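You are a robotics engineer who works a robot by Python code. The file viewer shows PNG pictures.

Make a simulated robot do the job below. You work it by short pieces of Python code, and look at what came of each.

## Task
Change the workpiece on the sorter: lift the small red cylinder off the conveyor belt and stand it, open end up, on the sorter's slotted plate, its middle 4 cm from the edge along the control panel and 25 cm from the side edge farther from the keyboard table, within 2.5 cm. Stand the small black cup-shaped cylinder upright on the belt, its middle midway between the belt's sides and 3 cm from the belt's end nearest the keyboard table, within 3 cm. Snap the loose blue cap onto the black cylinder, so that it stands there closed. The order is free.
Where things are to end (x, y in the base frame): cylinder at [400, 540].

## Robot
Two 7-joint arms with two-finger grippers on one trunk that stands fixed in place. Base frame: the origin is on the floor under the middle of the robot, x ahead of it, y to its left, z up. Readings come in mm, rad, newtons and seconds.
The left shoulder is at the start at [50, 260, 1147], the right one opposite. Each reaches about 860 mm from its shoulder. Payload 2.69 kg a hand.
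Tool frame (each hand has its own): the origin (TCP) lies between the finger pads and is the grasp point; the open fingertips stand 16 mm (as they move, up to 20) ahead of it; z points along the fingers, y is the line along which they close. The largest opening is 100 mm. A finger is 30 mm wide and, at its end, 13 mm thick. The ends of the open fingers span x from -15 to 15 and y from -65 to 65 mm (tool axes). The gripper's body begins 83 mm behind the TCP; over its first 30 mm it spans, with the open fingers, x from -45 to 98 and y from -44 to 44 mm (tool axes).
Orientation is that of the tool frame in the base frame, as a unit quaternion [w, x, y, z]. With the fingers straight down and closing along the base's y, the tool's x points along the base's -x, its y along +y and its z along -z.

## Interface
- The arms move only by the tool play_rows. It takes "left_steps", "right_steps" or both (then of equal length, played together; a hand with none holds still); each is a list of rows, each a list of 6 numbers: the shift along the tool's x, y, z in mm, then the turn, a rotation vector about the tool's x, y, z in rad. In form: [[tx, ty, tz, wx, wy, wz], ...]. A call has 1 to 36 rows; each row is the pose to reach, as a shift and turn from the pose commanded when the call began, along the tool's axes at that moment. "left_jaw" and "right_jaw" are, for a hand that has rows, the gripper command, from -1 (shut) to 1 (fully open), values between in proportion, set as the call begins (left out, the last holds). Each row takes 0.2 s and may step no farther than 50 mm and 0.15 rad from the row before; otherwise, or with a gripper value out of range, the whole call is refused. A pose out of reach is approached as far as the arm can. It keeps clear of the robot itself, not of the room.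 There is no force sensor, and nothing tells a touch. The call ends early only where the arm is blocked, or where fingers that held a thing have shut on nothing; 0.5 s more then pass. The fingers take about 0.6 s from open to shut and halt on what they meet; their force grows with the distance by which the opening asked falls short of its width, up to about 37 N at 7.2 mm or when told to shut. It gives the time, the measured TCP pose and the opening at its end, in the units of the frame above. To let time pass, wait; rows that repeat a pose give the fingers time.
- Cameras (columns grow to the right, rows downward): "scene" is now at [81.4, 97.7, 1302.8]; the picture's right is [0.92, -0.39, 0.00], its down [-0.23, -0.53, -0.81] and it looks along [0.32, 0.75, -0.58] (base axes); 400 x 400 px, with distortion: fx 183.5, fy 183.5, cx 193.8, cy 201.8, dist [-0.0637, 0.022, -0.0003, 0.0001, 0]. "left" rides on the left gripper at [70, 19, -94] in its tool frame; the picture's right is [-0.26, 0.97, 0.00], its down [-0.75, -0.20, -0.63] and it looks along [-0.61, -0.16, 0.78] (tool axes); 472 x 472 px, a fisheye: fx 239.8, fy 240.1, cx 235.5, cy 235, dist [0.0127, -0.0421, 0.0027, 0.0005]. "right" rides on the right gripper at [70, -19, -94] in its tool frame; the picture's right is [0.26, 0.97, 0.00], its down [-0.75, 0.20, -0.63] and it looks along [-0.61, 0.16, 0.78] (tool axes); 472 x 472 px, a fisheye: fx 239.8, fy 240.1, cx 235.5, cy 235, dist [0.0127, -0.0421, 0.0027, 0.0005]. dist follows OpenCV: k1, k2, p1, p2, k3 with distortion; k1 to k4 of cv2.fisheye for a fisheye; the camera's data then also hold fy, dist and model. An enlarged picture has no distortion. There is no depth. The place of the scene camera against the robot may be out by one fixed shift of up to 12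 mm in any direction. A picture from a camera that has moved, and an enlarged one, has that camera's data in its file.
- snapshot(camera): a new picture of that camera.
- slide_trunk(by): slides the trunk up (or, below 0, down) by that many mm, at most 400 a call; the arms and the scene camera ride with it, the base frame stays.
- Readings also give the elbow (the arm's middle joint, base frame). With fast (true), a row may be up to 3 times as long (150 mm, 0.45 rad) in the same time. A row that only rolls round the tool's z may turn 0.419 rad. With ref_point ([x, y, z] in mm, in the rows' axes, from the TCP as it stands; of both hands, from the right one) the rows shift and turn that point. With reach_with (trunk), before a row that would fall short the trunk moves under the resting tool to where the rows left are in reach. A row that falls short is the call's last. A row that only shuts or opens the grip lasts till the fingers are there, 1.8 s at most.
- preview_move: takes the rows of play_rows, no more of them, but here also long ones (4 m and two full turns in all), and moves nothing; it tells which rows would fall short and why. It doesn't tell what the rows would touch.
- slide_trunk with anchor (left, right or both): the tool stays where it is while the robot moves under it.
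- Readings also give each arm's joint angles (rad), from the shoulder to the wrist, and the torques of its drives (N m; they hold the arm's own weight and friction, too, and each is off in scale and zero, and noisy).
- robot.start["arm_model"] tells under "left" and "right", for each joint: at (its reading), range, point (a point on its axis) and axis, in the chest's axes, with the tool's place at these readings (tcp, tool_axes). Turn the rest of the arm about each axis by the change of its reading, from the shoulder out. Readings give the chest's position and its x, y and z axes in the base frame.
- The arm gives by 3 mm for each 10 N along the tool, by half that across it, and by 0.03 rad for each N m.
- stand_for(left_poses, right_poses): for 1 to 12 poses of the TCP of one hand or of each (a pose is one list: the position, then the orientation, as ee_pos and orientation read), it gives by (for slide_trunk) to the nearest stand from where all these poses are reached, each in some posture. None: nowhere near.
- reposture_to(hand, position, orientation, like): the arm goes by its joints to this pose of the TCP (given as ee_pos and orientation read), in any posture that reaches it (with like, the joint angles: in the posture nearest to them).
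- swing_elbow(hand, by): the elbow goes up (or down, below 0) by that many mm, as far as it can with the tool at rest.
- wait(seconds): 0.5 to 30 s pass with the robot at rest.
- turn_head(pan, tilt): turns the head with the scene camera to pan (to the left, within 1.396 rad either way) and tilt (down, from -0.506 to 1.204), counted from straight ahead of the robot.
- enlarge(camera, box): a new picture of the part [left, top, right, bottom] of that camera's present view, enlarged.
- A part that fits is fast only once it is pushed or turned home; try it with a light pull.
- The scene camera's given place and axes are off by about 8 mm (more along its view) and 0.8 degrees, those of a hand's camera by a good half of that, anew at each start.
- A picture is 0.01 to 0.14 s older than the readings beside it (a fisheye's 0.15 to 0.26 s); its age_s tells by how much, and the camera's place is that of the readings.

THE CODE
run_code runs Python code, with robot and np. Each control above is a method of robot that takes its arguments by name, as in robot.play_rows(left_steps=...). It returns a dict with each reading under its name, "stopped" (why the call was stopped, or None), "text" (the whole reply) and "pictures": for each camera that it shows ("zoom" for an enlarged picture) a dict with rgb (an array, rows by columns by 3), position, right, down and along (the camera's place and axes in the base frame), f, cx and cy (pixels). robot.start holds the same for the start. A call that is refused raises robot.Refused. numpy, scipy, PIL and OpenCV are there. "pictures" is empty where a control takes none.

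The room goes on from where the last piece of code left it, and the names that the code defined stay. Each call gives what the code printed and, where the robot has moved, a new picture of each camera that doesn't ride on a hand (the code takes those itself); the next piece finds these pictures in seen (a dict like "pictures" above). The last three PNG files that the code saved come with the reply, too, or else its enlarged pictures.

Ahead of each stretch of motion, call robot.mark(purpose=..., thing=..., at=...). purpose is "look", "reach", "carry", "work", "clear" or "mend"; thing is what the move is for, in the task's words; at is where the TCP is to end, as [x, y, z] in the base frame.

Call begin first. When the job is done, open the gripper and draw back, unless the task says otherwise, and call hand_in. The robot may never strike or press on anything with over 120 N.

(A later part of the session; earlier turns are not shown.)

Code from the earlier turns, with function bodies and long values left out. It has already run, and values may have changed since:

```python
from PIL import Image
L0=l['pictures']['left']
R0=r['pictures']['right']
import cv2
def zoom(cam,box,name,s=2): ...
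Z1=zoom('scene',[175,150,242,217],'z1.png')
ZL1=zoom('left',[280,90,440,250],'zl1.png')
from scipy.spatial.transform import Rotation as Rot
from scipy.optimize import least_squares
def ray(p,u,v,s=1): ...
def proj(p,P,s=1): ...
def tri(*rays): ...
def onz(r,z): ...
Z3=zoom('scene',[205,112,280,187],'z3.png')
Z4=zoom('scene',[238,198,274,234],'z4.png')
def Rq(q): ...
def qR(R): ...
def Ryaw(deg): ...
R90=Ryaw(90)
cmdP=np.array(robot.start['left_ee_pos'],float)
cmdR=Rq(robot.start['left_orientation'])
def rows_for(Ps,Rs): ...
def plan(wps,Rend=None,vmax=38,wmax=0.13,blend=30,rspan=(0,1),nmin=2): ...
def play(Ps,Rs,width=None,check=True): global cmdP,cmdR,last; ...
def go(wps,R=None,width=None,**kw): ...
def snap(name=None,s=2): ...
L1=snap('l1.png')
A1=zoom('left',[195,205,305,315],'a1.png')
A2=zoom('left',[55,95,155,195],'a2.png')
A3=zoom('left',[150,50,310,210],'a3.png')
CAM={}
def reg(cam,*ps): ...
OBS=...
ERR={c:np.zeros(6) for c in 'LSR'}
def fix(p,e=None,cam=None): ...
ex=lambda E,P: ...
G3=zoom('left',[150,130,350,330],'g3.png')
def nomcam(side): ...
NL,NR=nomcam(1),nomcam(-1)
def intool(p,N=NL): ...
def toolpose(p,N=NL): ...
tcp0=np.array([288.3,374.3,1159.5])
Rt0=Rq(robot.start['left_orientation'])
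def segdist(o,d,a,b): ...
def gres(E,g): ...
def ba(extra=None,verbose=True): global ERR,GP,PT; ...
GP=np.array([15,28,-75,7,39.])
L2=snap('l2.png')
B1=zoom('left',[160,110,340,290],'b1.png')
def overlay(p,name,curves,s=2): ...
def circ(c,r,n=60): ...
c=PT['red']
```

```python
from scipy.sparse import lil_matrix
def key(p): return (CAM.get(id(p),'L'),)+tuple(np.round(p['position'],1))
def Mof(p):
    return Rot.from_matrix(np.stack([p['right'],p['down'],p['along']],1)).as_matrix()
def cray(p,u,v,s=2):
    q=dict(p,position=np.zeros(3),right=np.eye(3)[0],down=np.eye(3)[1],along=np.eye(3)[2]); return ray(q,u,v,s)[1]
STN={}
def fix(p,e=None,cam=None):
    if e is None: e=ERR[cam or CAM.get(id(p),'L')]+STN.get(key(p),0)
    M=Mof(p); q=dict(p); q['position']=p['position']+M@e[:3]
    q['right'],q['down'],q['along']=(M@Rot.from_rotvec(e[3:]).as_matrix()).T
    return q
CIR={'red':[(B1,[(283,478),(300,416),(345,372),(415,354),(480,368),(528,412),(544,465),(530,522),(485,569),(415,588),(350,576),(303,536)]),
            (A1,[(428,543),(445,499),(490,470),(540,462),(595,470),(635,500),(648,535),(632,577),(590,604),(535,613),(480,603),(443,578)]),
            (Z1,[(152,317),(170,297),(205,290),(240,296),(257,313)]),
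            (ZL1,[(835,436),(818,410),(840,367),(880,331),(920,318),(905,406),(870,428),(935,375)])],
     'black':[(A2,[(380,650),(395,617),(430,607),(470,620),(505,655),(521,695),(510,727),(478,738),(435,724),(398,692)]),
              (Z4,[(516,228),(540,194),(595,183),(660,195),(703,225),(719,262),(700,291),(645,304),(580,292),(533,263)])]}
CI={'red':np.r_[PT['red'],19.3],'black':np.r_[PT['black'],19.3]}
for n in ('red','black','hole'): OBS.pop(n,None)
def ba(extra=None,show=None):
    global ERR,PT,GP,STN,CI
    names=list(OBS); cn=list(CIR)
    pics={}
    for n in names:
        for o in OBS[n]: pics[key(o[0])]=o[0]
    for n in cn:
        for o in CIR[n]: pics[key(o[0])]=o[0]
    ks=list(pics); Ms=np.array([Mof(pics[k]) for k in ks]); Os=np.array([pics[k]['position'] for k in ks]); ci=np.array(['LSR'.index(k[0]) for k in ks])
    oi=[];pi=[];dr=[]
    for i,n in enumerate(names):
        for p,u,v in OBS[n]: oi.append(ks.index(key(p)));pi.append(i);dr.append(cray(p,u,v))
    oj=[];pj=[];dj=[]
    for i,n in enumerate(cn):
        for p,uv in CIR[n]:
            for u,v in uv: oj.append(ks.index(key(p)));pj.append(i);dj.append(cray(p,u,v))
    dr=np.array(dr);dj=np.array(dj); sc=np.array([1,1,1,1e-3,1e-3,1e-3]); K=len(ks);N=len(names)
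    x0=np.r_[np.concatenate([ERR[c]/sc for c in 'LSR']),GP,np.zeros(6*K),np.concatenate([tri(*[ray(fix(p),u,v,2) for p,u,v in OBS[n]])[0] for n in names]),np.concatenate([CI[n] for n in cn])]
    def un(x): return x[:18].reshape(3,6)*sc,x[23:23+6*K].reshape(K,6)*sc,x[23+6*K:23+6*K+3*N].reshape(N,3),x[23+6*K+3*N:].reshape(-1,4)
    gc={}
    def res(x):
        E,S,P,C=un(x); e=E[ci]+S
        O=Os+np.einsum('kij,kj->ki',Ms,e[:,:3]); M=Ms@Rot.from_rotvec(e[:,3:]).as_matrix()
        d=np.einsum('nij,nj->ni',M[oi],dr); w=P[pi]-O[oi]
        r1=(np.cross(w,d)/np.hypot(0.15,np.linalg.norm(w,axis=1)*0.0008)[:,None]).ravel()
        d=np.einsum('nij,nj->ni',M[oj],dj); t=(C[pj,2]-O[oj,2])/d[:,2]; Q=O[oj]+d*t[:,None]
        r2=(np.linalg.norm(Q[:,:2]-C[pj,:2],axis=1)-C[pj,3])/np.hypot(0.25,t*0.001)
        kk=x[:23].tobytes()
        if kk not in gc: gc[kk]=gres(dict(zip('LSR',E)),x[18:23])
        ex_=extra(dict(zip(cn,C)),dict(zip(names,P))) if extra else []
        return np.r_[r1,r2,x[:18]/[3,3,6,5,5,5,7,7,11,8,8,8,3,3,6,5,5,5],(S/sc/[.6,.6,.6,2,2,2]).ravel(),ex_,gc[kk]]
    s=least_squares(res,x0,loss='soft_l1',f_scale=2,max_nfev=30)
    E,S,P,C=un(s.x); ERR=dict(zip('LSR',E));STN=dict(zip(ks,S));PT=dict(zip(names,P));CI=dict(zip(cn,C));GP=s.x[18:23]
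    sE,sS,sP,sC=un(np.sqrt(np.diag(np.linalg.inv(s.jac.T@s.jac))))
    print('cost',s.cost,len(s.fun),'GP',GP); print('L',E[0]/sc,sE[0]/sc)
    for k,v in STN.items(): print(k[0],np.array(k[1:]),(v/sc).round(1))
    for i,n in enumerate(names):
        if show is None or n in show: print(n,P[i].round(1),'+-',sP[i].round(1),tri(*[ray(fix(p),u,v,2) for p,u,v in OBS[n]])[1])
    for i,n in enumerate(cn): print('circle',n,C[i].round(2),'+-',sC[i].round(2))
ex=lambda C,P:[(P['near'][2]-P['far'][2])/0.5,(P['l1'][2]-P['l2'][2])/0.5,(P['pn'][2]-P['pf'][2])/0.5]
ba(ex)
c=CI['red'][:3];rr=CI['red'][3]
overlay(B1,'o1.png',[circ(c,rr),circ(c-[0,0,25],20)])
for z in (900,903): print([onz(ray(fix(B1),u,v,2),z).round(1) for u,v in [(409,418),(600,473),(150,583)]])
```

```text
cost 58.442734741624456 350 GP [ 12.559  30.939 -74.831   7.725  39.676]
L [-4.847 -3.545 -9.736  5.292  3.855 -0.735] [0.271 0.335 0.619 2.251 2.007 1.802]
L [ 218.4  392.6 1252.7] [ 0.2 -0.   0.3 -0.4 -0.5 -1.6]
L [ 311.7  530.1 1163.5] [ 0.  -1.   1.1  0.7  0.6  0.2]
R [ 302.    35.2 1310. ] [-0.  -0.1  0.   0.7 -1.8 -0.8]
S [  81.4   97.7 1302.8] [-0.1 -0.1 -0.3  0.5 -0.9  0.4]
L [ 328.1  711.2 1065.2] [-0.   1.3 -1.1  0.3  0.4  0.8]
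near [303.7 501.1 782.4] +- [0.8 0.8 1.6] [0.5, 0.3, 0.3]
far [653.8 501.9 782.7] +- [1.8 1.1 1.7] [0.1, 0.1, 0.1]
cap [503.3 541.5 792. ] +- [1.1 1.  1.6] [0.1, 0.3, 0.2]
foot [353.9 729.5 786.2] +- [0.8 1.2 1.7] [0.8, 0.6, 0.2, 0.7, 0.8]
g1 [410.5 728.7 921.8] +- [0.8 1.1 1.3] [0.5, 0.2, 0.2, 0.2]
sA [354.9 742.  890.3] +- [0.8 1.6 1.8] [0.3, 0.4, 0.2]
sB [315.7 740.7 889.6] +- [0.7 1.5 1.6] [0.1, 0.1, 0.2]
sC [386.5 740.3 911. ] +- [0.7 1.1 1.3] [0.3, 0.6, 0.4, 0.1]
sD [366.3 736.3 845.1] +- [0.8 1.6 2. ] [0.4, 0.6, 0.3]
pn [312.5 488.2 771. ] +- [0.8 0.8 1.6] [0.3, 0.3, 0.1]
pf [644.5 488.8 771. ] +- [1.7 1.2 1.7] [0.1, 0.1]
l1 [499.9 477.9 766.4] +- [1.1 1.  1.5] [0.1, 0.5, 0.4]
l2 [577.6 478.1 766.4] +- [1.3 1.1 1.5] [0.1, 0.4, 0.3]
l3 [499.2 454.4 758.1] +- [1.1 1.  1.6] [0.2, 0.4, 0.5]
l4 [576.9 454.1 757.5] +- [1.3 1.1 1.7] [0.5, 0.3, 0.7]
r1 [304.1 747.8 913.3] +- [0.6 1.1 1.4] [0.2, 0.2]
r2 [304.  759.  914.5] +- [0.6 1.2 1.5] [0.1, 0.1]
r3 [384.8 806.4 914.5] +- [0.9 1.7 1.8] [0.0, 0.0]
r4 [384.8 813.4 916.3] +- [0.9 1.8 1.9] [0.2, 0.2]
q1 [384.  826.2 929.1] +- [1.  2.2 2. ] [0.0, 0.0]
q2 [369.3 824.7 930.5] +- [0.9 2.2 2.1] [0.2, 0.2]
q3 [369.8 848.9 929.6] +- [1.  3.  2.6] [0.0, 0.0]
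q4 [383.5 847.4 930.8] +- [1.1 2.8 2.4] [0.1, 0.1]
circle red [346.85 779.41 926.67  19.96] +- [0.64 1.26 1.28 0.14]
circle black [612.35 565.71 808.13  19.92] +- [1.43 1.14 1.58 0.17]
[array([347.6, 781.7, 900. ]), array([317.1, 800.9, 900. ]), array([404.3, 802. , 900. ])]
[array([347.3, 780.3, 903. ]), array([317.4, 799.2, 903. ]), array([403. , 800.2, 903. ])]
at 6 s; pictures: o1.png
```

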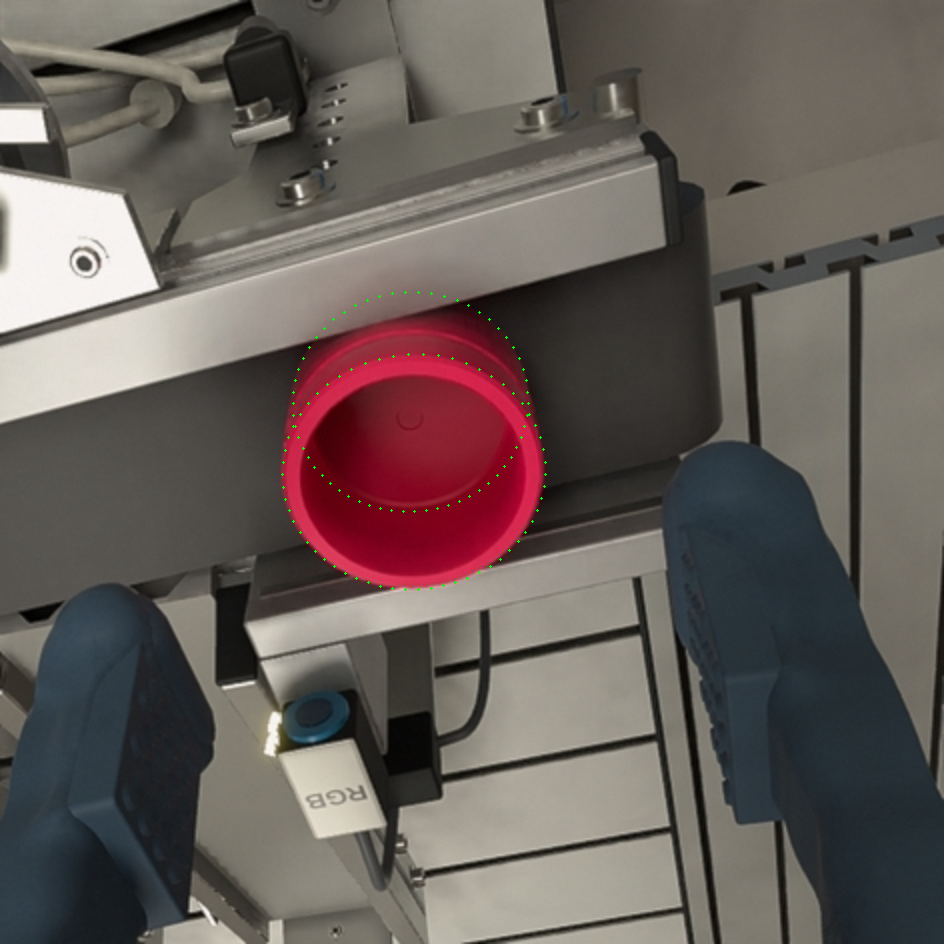

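```python
robot.mark(purpose='reach',thing='small red cylinder',at=[347,780,927])
r=go([[347,780,927]],vmax=20)
def jaw(width): return play([cmdP],[cmdR],width=width,check=False)
r=jaw(0)
L3=snap()
C1=zoom('left',[160,130,340,310],'c1.png')
C2=zoom('scene',[170,150,220,200],'c2.png')
```

```text
4 rows; stopped None pos [347.3, 780.2, 927.1] err [0.3 0.2 0.1] [ 0.    -0.    -0.006] w 64.1 chest [1.6, -0.6, 1147.4] elbow [101.9, 580.7, 1200.2]
  q [-0.539, 1.785, 0.094, 0.927, 2.002, -1.333, 0.939] tau [7.77, 17.36, 5.27, -3.38, -0.1, 0.1, -0.02]
1 rows; stopped None pos [347.6, 780.2, 927.5] err [0.6 0.2 0.5] [-0.001 -0.001  0.003] w 39.5 chest [1.6, -0.6, 1147.4] elbow [101.9, 580.7, 1200.2]
  q [-0.534, 1.785, 0.094, 0.927, 2.0, -1.333, 0.946] tau [6.97, 17.8, 5.6, -3.74, -0.01, 0.05, -0.05]
c1.png (472, 472, 3) {'position': array([ 328.9,  711.7, 1022.1]), 'right': array([-0.967,  0.256, -0.002]), 'down': array([0.197, 0.75 , 0.631]), 'along': array([ 0.163,  0.61 , -0.775]), 'f': 554.6, 'cx': 193.4, 'cy': 279.5, 'age_s': 0.231}
c2.png (400, 400, 3) {'position': array([  81.4,   97.8, 1303.4]), 'right': array([ 0.921, -0.39 ,  0.   ]), 'down': array([-0.226, -0.534, -0.815]), 'along': array([ 0.318,  0.75 , -0.58 ]), 'f': 1459.4, 'cx': 190.5, 'cy': 414.5, 'age_s': 0.019}
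at 8 s; pictures: scene, c1.png, c2.png
```

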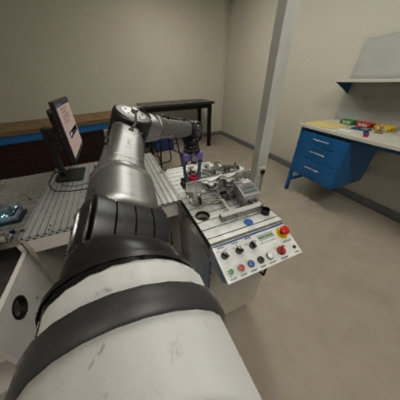

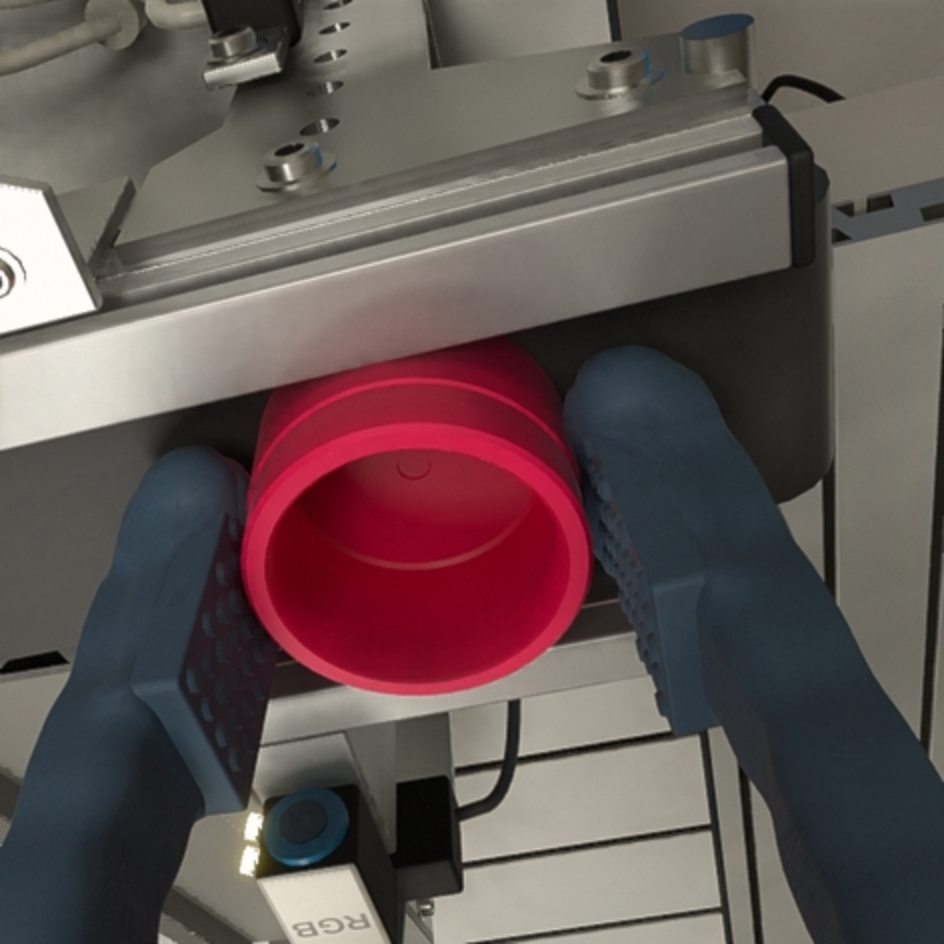

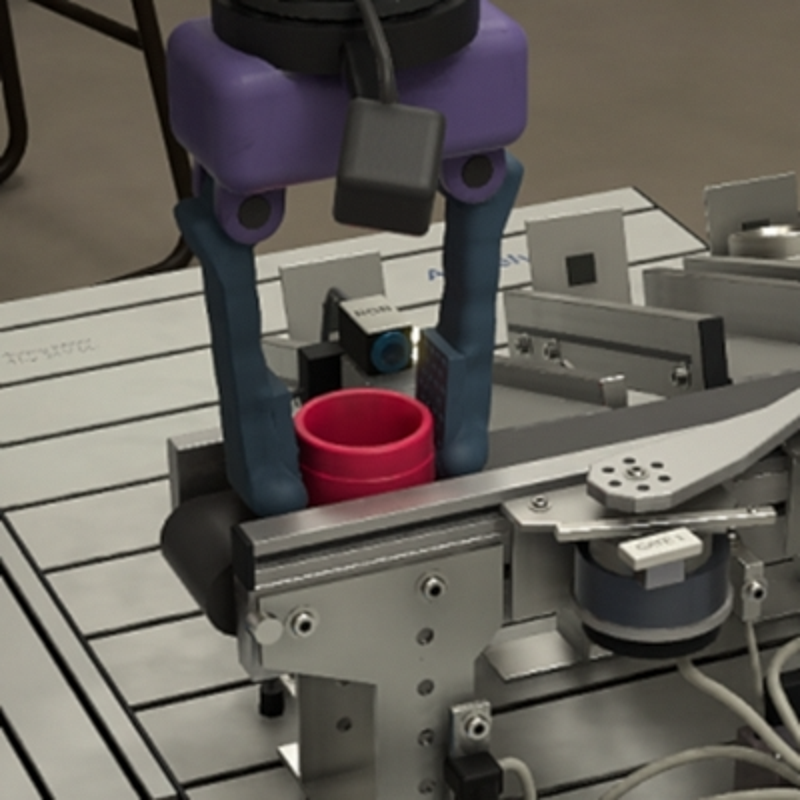

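```python
def fitc(p,uv,r=None,z=None,x0=None):
    rs=[ray(p,u,v,2) for u,v in uv]
    def res(x):
        zz=x[2] if z is None else z; rr=x[2] if r is None else r
        return [np.linalg.norm(onz(q,zz)[:2]-x[:2])-rr for q in rs]
    s=least_squares(res,x0); return s.x.round(2),np.abs(s.fun).max().round(2)
uvC1=[(243,565),(262,497),(322,443),(410,422),(500,437),(565,485),(592,555),(570,630),(505,680),(420,696),(330,678),(268,630)]
print('red in tool',fitc(fix(intool(C1),ERR['L']),uvC1,r=20,x0=[0,0,0]))
robot.mark(purpose='carry',thing='small red cylinder',at=[402,541,808])
r=go([[347,780,985],[375,660,965],[402,541,880],[402,541,815]],blend=[25,60,35])
L4=snap('l4.png')
D1=zoom('left',[160,130,340,310],'d1.png')
D2=zoom('scene',[205,195,265,255],'d2.png')
```

```text
red in tool (array([ 1.3 , -0.46, -1.62]), np.float64(0.4))
13 rows; stopped None pos [401.0, 540.9, 813.8] err [-1.  -0.1 -1.2] [-0.    -0.003  0.003] w 39.5 chest [-0.5, 0.0, 1146.0] elbow [143.7, 571.1, 1208.7]
  q [-0.812, 1.902, 0.197, 1.665, 1.784, -0.922, 1.766] tau [9.82, 11.02, 5.96, -1.96, -0.09, -0.04, 0.0]
d1.png (472, 472, 3) {'position': array([383.3, 469.7, 907.6]), 'right': array([-0.967,  0.255, -0.003]), 'down': array([0.196, 0.752, 0.629]), 'along': array([ 0.163,  0.608, -0.777]), 'f': 554.6, 'cx': 193.4, 'cy': 279.5, 'age_s': 0.228}
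d2.png (400, 400, 3) {'position': array([  81.4,   97.8, 1302.7]), 'right': array([ 0.921, -0.39 ,  0.   ]), 'down': array([-0.226, -0.534, -0.815]), 'along': array([ 0.318,  0.75 , -0.58 ]), 'f': 1202.2, 'cx': -73.5, 'cy': 45.5, 'age_s': 0.05}
at 11 s; pictures: scene, l4.png, d1.png, d2.png
```

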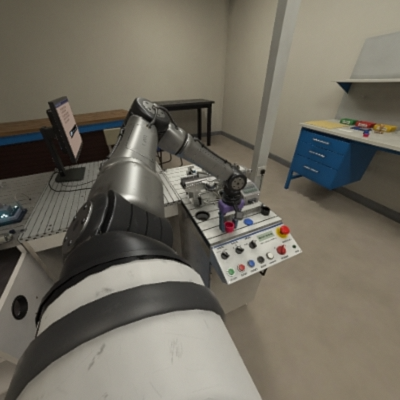

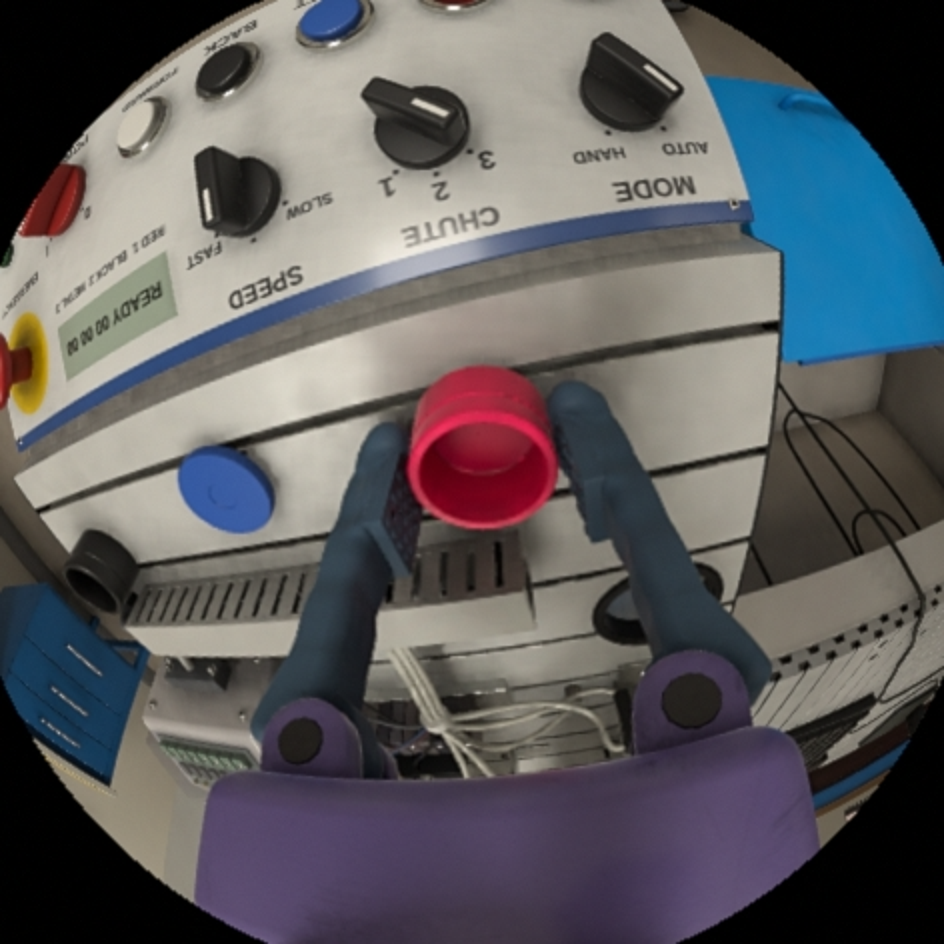

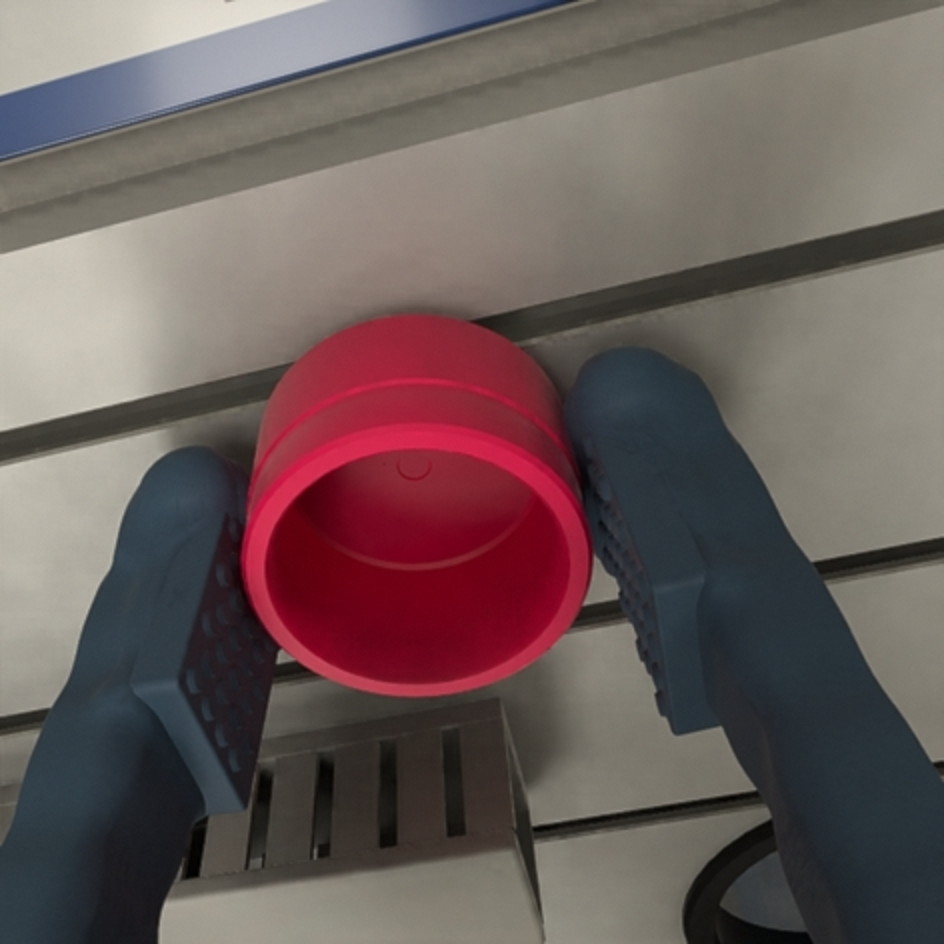

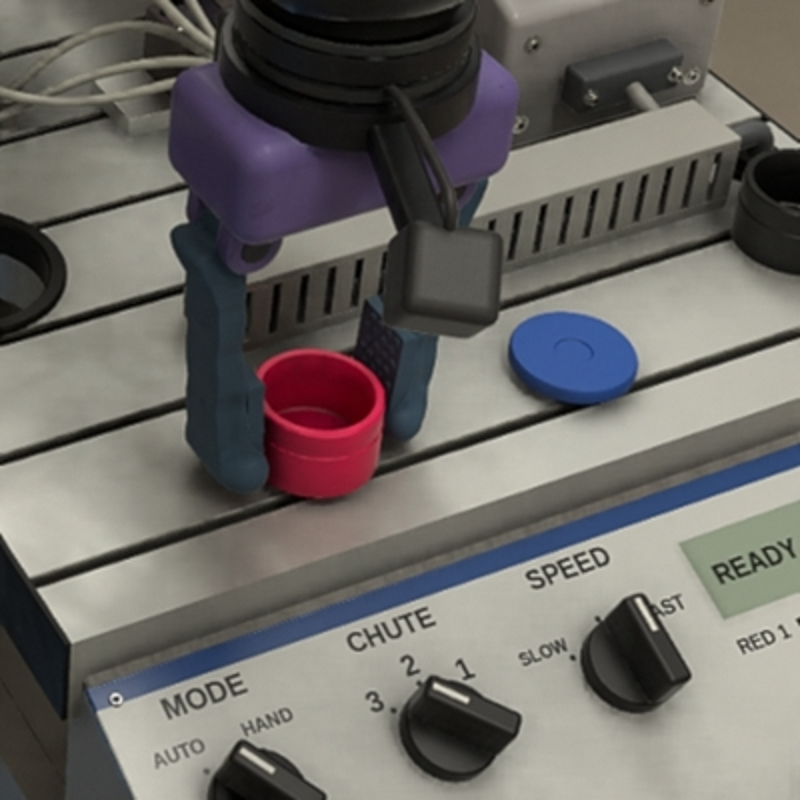

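```python
D3=zoom('left',[74,205,154,285],'d3.png')
D4=zoom('left',[4,225,94,315],'d4.png')
D5=zoom('left',[330,85,420,175],'d5.png')
```

```text
d3.png (472, 472, 3) {'position': array([383.3, 469.7, 907.6]), 'right': array([-0.967,  0.255, -0.003]), 'down': array([0.196, 0.752, 0.629]), 'along': array([ 0.163,  0.608, -0.777]), 'f': 1017.1, 'cx': 831.3, 'cy': 183.3, 'age_s': 0.228}
d4.png (472, 472, 3) {'position': array([383.3, 469.7, 907.6]), 'right': array([-0.967,  0.255, -0.003]), 'down': array([0.196, 0.752, 0.629]), 'along': array([ 0.163,  0.608, -0.777]), 'f': 469.8, 'cx': 786.9, 'cy': 115.5, 'age_s': 0.228}
d5.png (472, 472, 3) {'position': array([383.3, 469.7, 907.6]), 'right': array([-0.967,  0.255, -0.003]), 'down': array([0.196, 0.752, 0.629]), 'along': array([ 0.163,  0.608, -0.777]), 'f': 561.6, 'cx': -238.8, 'cy': 600.1, 'age_s': 0.228}
at 11 s; pictures: d3.png, d4.png, d5.png
```

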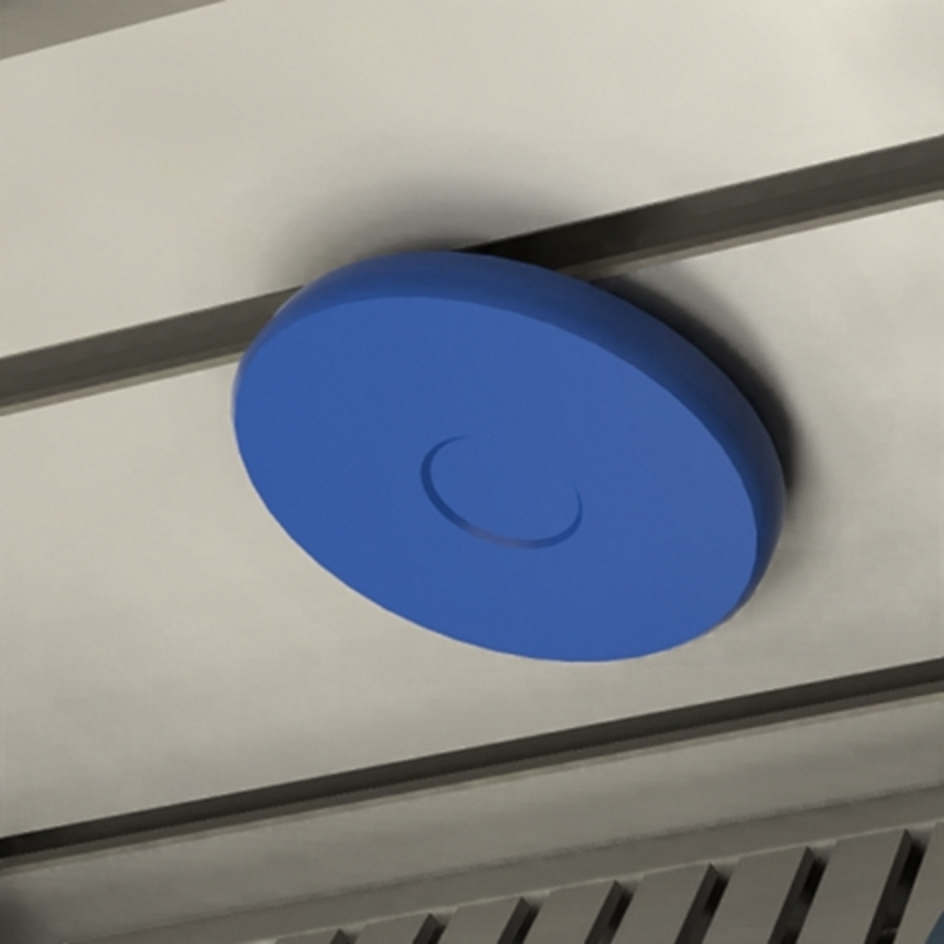

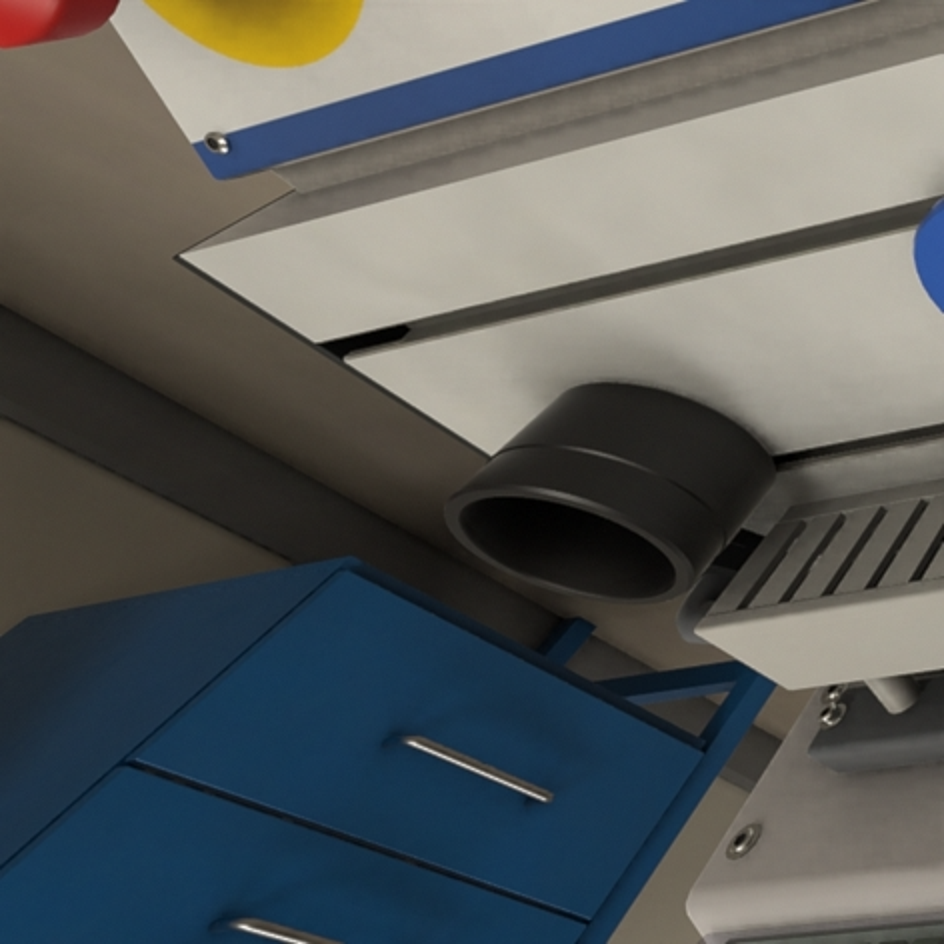

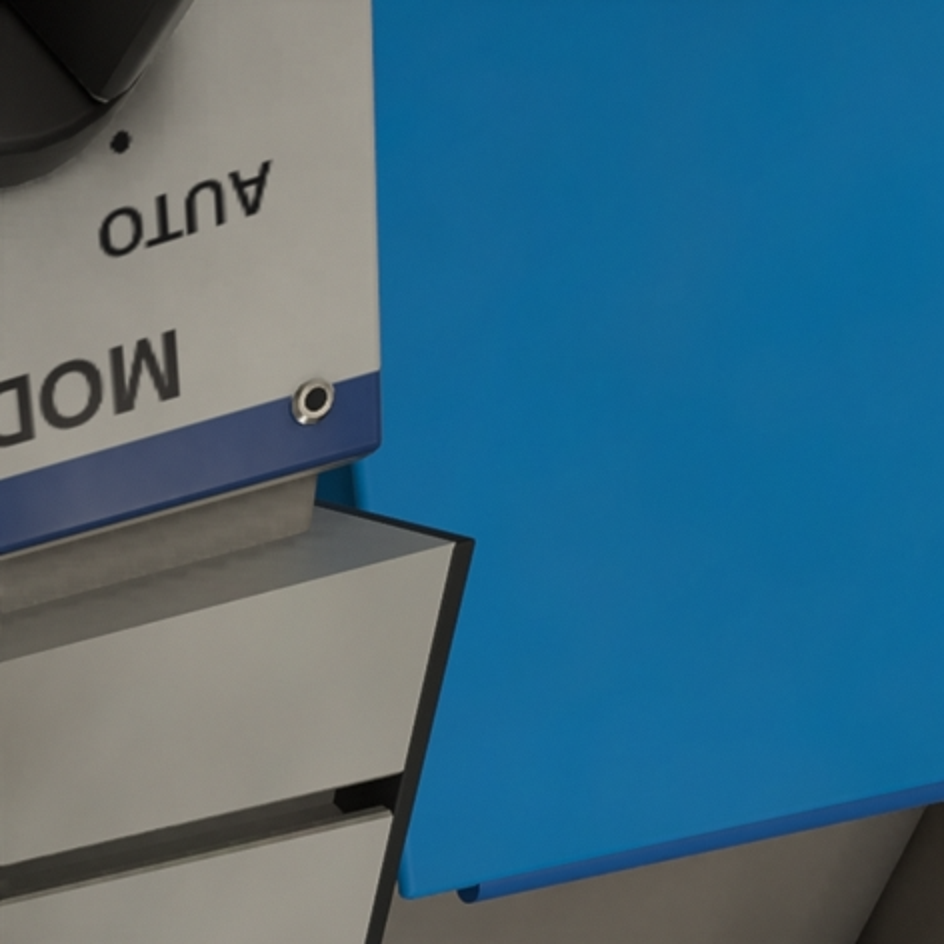

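```python
reg('S',C2,D2)
OBS['near'].append((D5,456,543));OBS['far'].append((D4,180,256));OBS['pn'].append((D5,315,399));OBS['pf'].append((D4,215,142));OBS['cap'].append((D3,500,491))
OBS['l1'].append((L4,177,314));OBS['l2'].append((L4,67,380));OBS['l3'].append((L4,165,251));OBS['l4'].append((L4,57,328))
OBS['r1'].append((C1,787,160));OBS['r2'].append((C1,793,265));OBS['q1'].append((C1,257,880));OBS['q2'].append((C1,358,864));OBS['sA'].append((C1,289,149));OBS['sB'].append((C1,621,58))
OBS['d1']=[(A3,304,597),(D1,515,834)];OBS['d2']=[(A2,519,748),(D4,696,630),(Z4,508,167)]
OBS['s1']=[(A3,542,259),(D5,404,771)];OBS['s2']=[(A2,291,550),(D4,315,344)]
CIR['black'].append((D4,[(445,515),(460,492),(500,484),(560,492),(620,513),(670,544),(694,577),(680,597),(630,603),(560,591),(500,566),(460,538)]))
CIR['captop']=[(D3,[(235,408),(252,356),(310,311),(400,296),(500,310),(600,348),(690,412),(745,485),(757,550),(735,610),(670,650),(580,662),(480,647),(380,604),(290,530),(248,466)])]
CI['captop']=np.r_[PT['cap'],19.5]
ex=lambda C,P:[(P['near'][2]-P['far'][2])/0.3,(P['near'][2]-P['s1'][2])/0.3,(P['s2'][2]-P['far'][2])/0.3,(P['l1'][2]-P['l2'][2])/0.5,(P['pn'][2]-P['pf'][2])/0.5,(P['d1'][2]-P['d2'][2])/0.5,(C['captop'][2]-P['cap'][2])/0.2]
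ba(ex)
c=CI['captop'][:3]
print('cap lower edge',fitc(fix(D3),[(300,288),(350,261),(420,251),(500,257),(600,288),(690,343),(755,420),(784,490)],r=20,x0=c))
print('black base',fitc(fix(D4),[(565,396),(590,384),(630,383),(680,395),(730,421),(765,450)],r=20,x0=CI['black'][:3]))
print('red base in tool',fitc(fix(intool(D1),ERR['L']),[(275,390),(310,350),(360,323),(410,315),(470,322),(520,347),(553,385)],r=20,x0=[0,0,20]))
overlay(D3,'o1.png',[circ(c,CI['captop'][3]),circ(c-[0,0,4],20)])
```

```text
cost 90.66592196906693 466 GP [ 12.404  30.963 -74.827   7.704  39.703]
L [-4.861 -3.391 -9.781  6.678  4.31   0.039] [0.25  0.296 0.609 1.869 1.789 1.636]
L [ 218.4  392.6 1252.7] [ 0.2 -0.   0.1 -0.3 -0.1 -1.4]
L [ 311.7  530.1 1163.5] [ 0.6 -0.3  0.   0.7  1.1  0.9]
R [ 302.    35.2 1310. ] [ 0.1 -0.   0.   0.7 -0.9 -0.1]
L [383.3 469.7 907.6] [-0.5  0.3  0.7 -1.1 -0.2  0.1]
S [  81.4   97.7 1302.8] [-0.  -0.1 -0.2  0.8 -0.8  0.5]
L [ 328.1  711.2 1065.2] [ 0.4  1.3 -3.3  0.4  1.   1.5]
L [ 328.9  711.7 1022.1] [-0.7 -2.4  0.6  1.7 -0.7 -0.4]
near [302.6 501.2 786.7] +- [0.6 0.6 0.9] [0.4, 0.4, 0.6, 0.7]
far [649.5 501.6 786.9] +- [1.1 0.8 1. ] [0.1, 0.1, 0.2, 0.1]
cap [501.2 541.  794.8] +- [0.8 0.7 1. ] [0.1, 0.3, 0.3, 0.1]
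foot [352.4 727.9 790. ] +- [0.6 0.9 1.3] [0.9, 0.6, 0.3, 0.9, 0.8]
g1 [408.9 727.3 924.3] +- [0.6 0.9 1. ] [0.5, 0.2, 0.2, 0.2]
sA [353.7 739.9 893.7] +- [0.5 0.9 1.1] [0.2, 0.4, 0.3, 0.4]
sB [314.6 740.2 891.6] +- [0.5 0.8 1.1] [0.2, 0.3, 0.2, 0.3]
sC [385.1 738.8 913.7] +- [0.6 0.9 1.1] [0.3, 0.6, 0.4, 0.1]
sD [364.8 734.8 848.2] +- [0.7 1.4 1.8] [0.5, 0.6, 0.3]
pn [311.1 488.1 774. ] +- [0.6 0.6 1. ] [0.3, 0.5, 0.2, 0.1]
pf [641.2 488.4 773.8] +- [1.2 0.9 1. ] [0.2, 0.2, 0.4]
l1 [497.7 477.5 769.3] +- [0.8 0.7 1. ] [0.2, 0.6, 0.5, 0.2]
l2 [574.9 477.6 769.2] +- [0.9 0.8 1. ] [0.2, 0.2, 0.2, 0.4]
l3 [497.  454.2 761.3] +- [0.8 0.7 1.1] [0.1, 0.4, 0.4, 0.2]
l4 [574.2 453.9 760.7] +- [1.  0.8 1.1] [0.5, 0.2, 0.8, 0.2]
r1 [303.2 746.3 916.3] +- [0.5 0.9 1.2] [0.1, 0.2, 0.1]
r2 [303.2 757.3 917.3] +- [0.5 1.  1.2] [0.1, 0.1, 0.1]
r3 [383.4 804.5 917.1] +- [0.7 1.4 1.6] [0.0, 0.0]
r4 [383.4 811.4 918.9] +- [0.8 1.5 1.7] [0.2, 0.2]
q1 [382.4 823.2 932.6] +- [0.8 1.6 1.4] [0.1, 0.2, 0.2]
q2 [367.9 822.7 933. ] +- [0.7 1.6 1.5] [0.2, 0.3, 0.1]
q3 [368.6 846.6 932.2] +- [0.8 2.7 2.3] [0.0, 0.0]
q4 [382.1 845.2 933.4] +- [1.  2.5 2.2] [0.1, 0.1]
d1 [401.3 588.8 815.1] +- [0.5 0.7 1. ] [0.2, 0.2]
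d2 [601.5 589.7 815.8] +- [1.  0.9 1. ] [0.3, 0.2, 0.1]
s1 [302.8 524.  786.8] +- [0.6 0.6 1. ] [0.0, 0.0]
s2 [649.5 523.9 787. ] +- [1.2 0.9 1. ] [0.1, 0.1]
circle red [345.72 777.65 929.36  19.82] +- [0.51 0.98 1.   0.12]
circle black [608.85 565.12 811.67  19.57] +- [0.89 0.81 0.95 0.11]
circle captop [501.06 541.18 794.84  19.11] +- [0.85 0.78 1.05 0.14]
cap lower edge (array([502.04, 541.53, 789.46]), np.float64(0.24))
black base (array([404.43, 469.08, 912.77]), np.float64(0.0))
red base in tool (array([ 2.12, -0.15, 21.25]), np.float64(0.08))
at 11 s; pictures: o1.png
```

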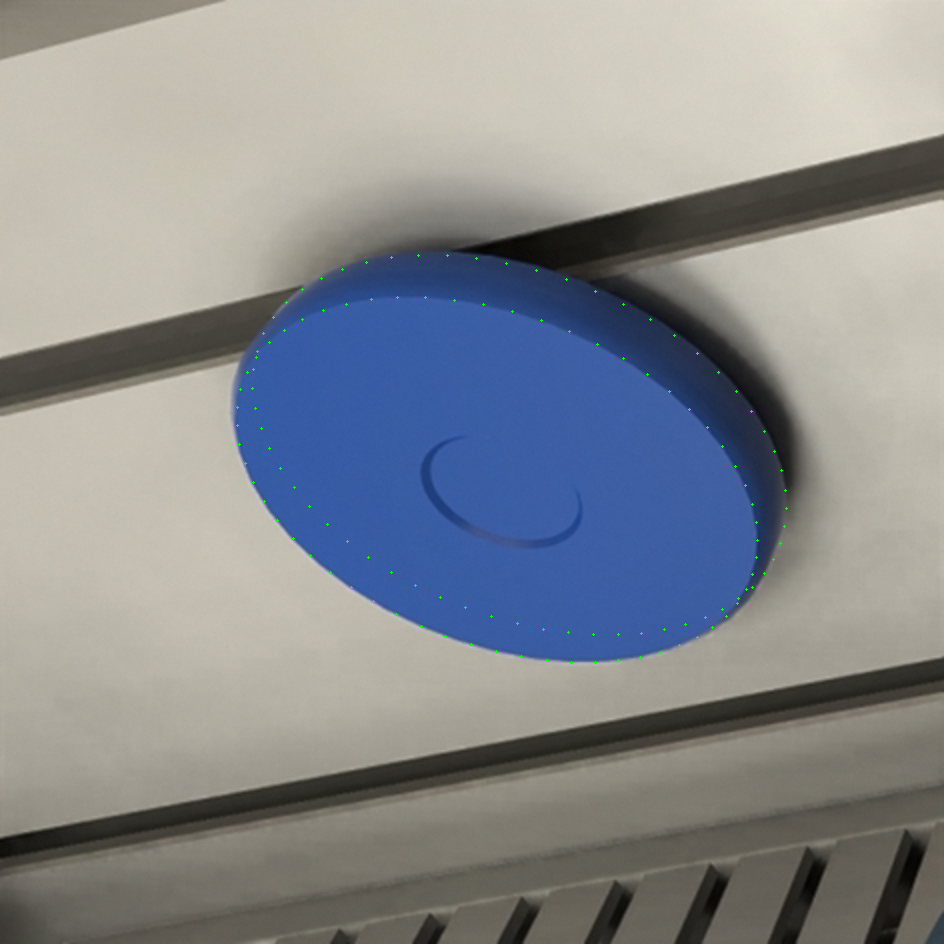

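```python
robot.mark(purpose='carry',thing='small red cylinder',at=[401,542,809])
r=go([[401,542,809]])
E1=robot.enlarge(camera='left',box=[160,130,340,310])['pictures']['zoom']
E3=robot.enlarge(camera='left',box=[74,205,154,285])['pictures']['zoom']
E5=robot.enlarge(camera='left',box=[330,85,420,175])['pictures']['zoom']
robot.mark(purpose='clear',thing='small red cylinder',at=[401,542,809])
r=jaw(62)
E2=zoom('left',[160,130,340,310],'e2.png')
Rlean=Rot.from_euler('x',14,degrees=True)*R90; print(Rlean.as_matrix())
robot.mark(purpose='reach',thing='small black cup-shaped cylinder',at=[609,563.5,812])
r=go([[401,542,872],[609,558,880],[609,562,848]],Rlean,blend=[28,25],rspan=(0.12,0.9))
L5=snap('l5.png')
F1=zoom('left',[160,130,340,310],'f1.png')
```

```text
2 rows; stopped None pos [400.0, 540.8, 809.9] err [-1.  -1.2  0.9] [-0.001 -0.004  0.003] w 39.5 chest [-0.8, -0.4, 1146.1] elbow [147.4, 570.6, 1208.1]
  q [-0.827, 1.902, 0.201, 1.66, 1.784, -0.909, 1.761] tau [7.93, 10.36, 5.67, -1.87, 0.14, 0.32, -0.08]
1 rows; stopped None pos [400.3, 540.6, 809.4] err [-0.7 -1.4  0.4] [-0.    -0.003  0.003] w 61.7 chest [-0.5, -0.3, 1146.0] elbow [144.3, 571.9, 1210.1]
  q [-0.831, 1.904, 0.201, 1.658, 1.785, -0.908, 1.761] tau [8.94, 9.96, 4.99, -2.32, -0.16, -0.26, -0.04]
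e2.png (472, 472, 3) {'position': array([382.2, 471.5, 902.7]), 'right': array([-0.967,  0.257, -0.003]), 'down': array([0.198, 0.75 , 0.631]), 'along': array([ 0.164,  0.609, -0.776]), 'f': 554.6, 'cx': 193.4, 'cy': 279.5, 'age_s': 0.252}
[[-0.    -1.     0.   ]
 [-0.97   0.     0.242]
 [-0.242  0.    -0.97 ]]
NOT MOVED: left hand would fall short: row 9, 10, 11 (row 9: joint 1, 2 at its end (1 is at the shoulder); short by 28.0 mm and 0.017 rad; another posture of the arm reaches the last pose; with reach_with the robot looks for a place from which the rows are in reach)
f1.png (472, 472, 3) {'position': array([382.2, 471.5, 902.7]), 'right': array([-0.967,  0.257, -0.003]), 'down': array([0.198, 0.75 , 0.631]), 'along': array([ 0.164,  0.609, -0.776]), 'f': 554.6, 'cx': 193.4, 'cy': 279.5, 'age_s': 0.252}
at 13 s; pictures: scene, e2.png, l5.png, f1.png
```

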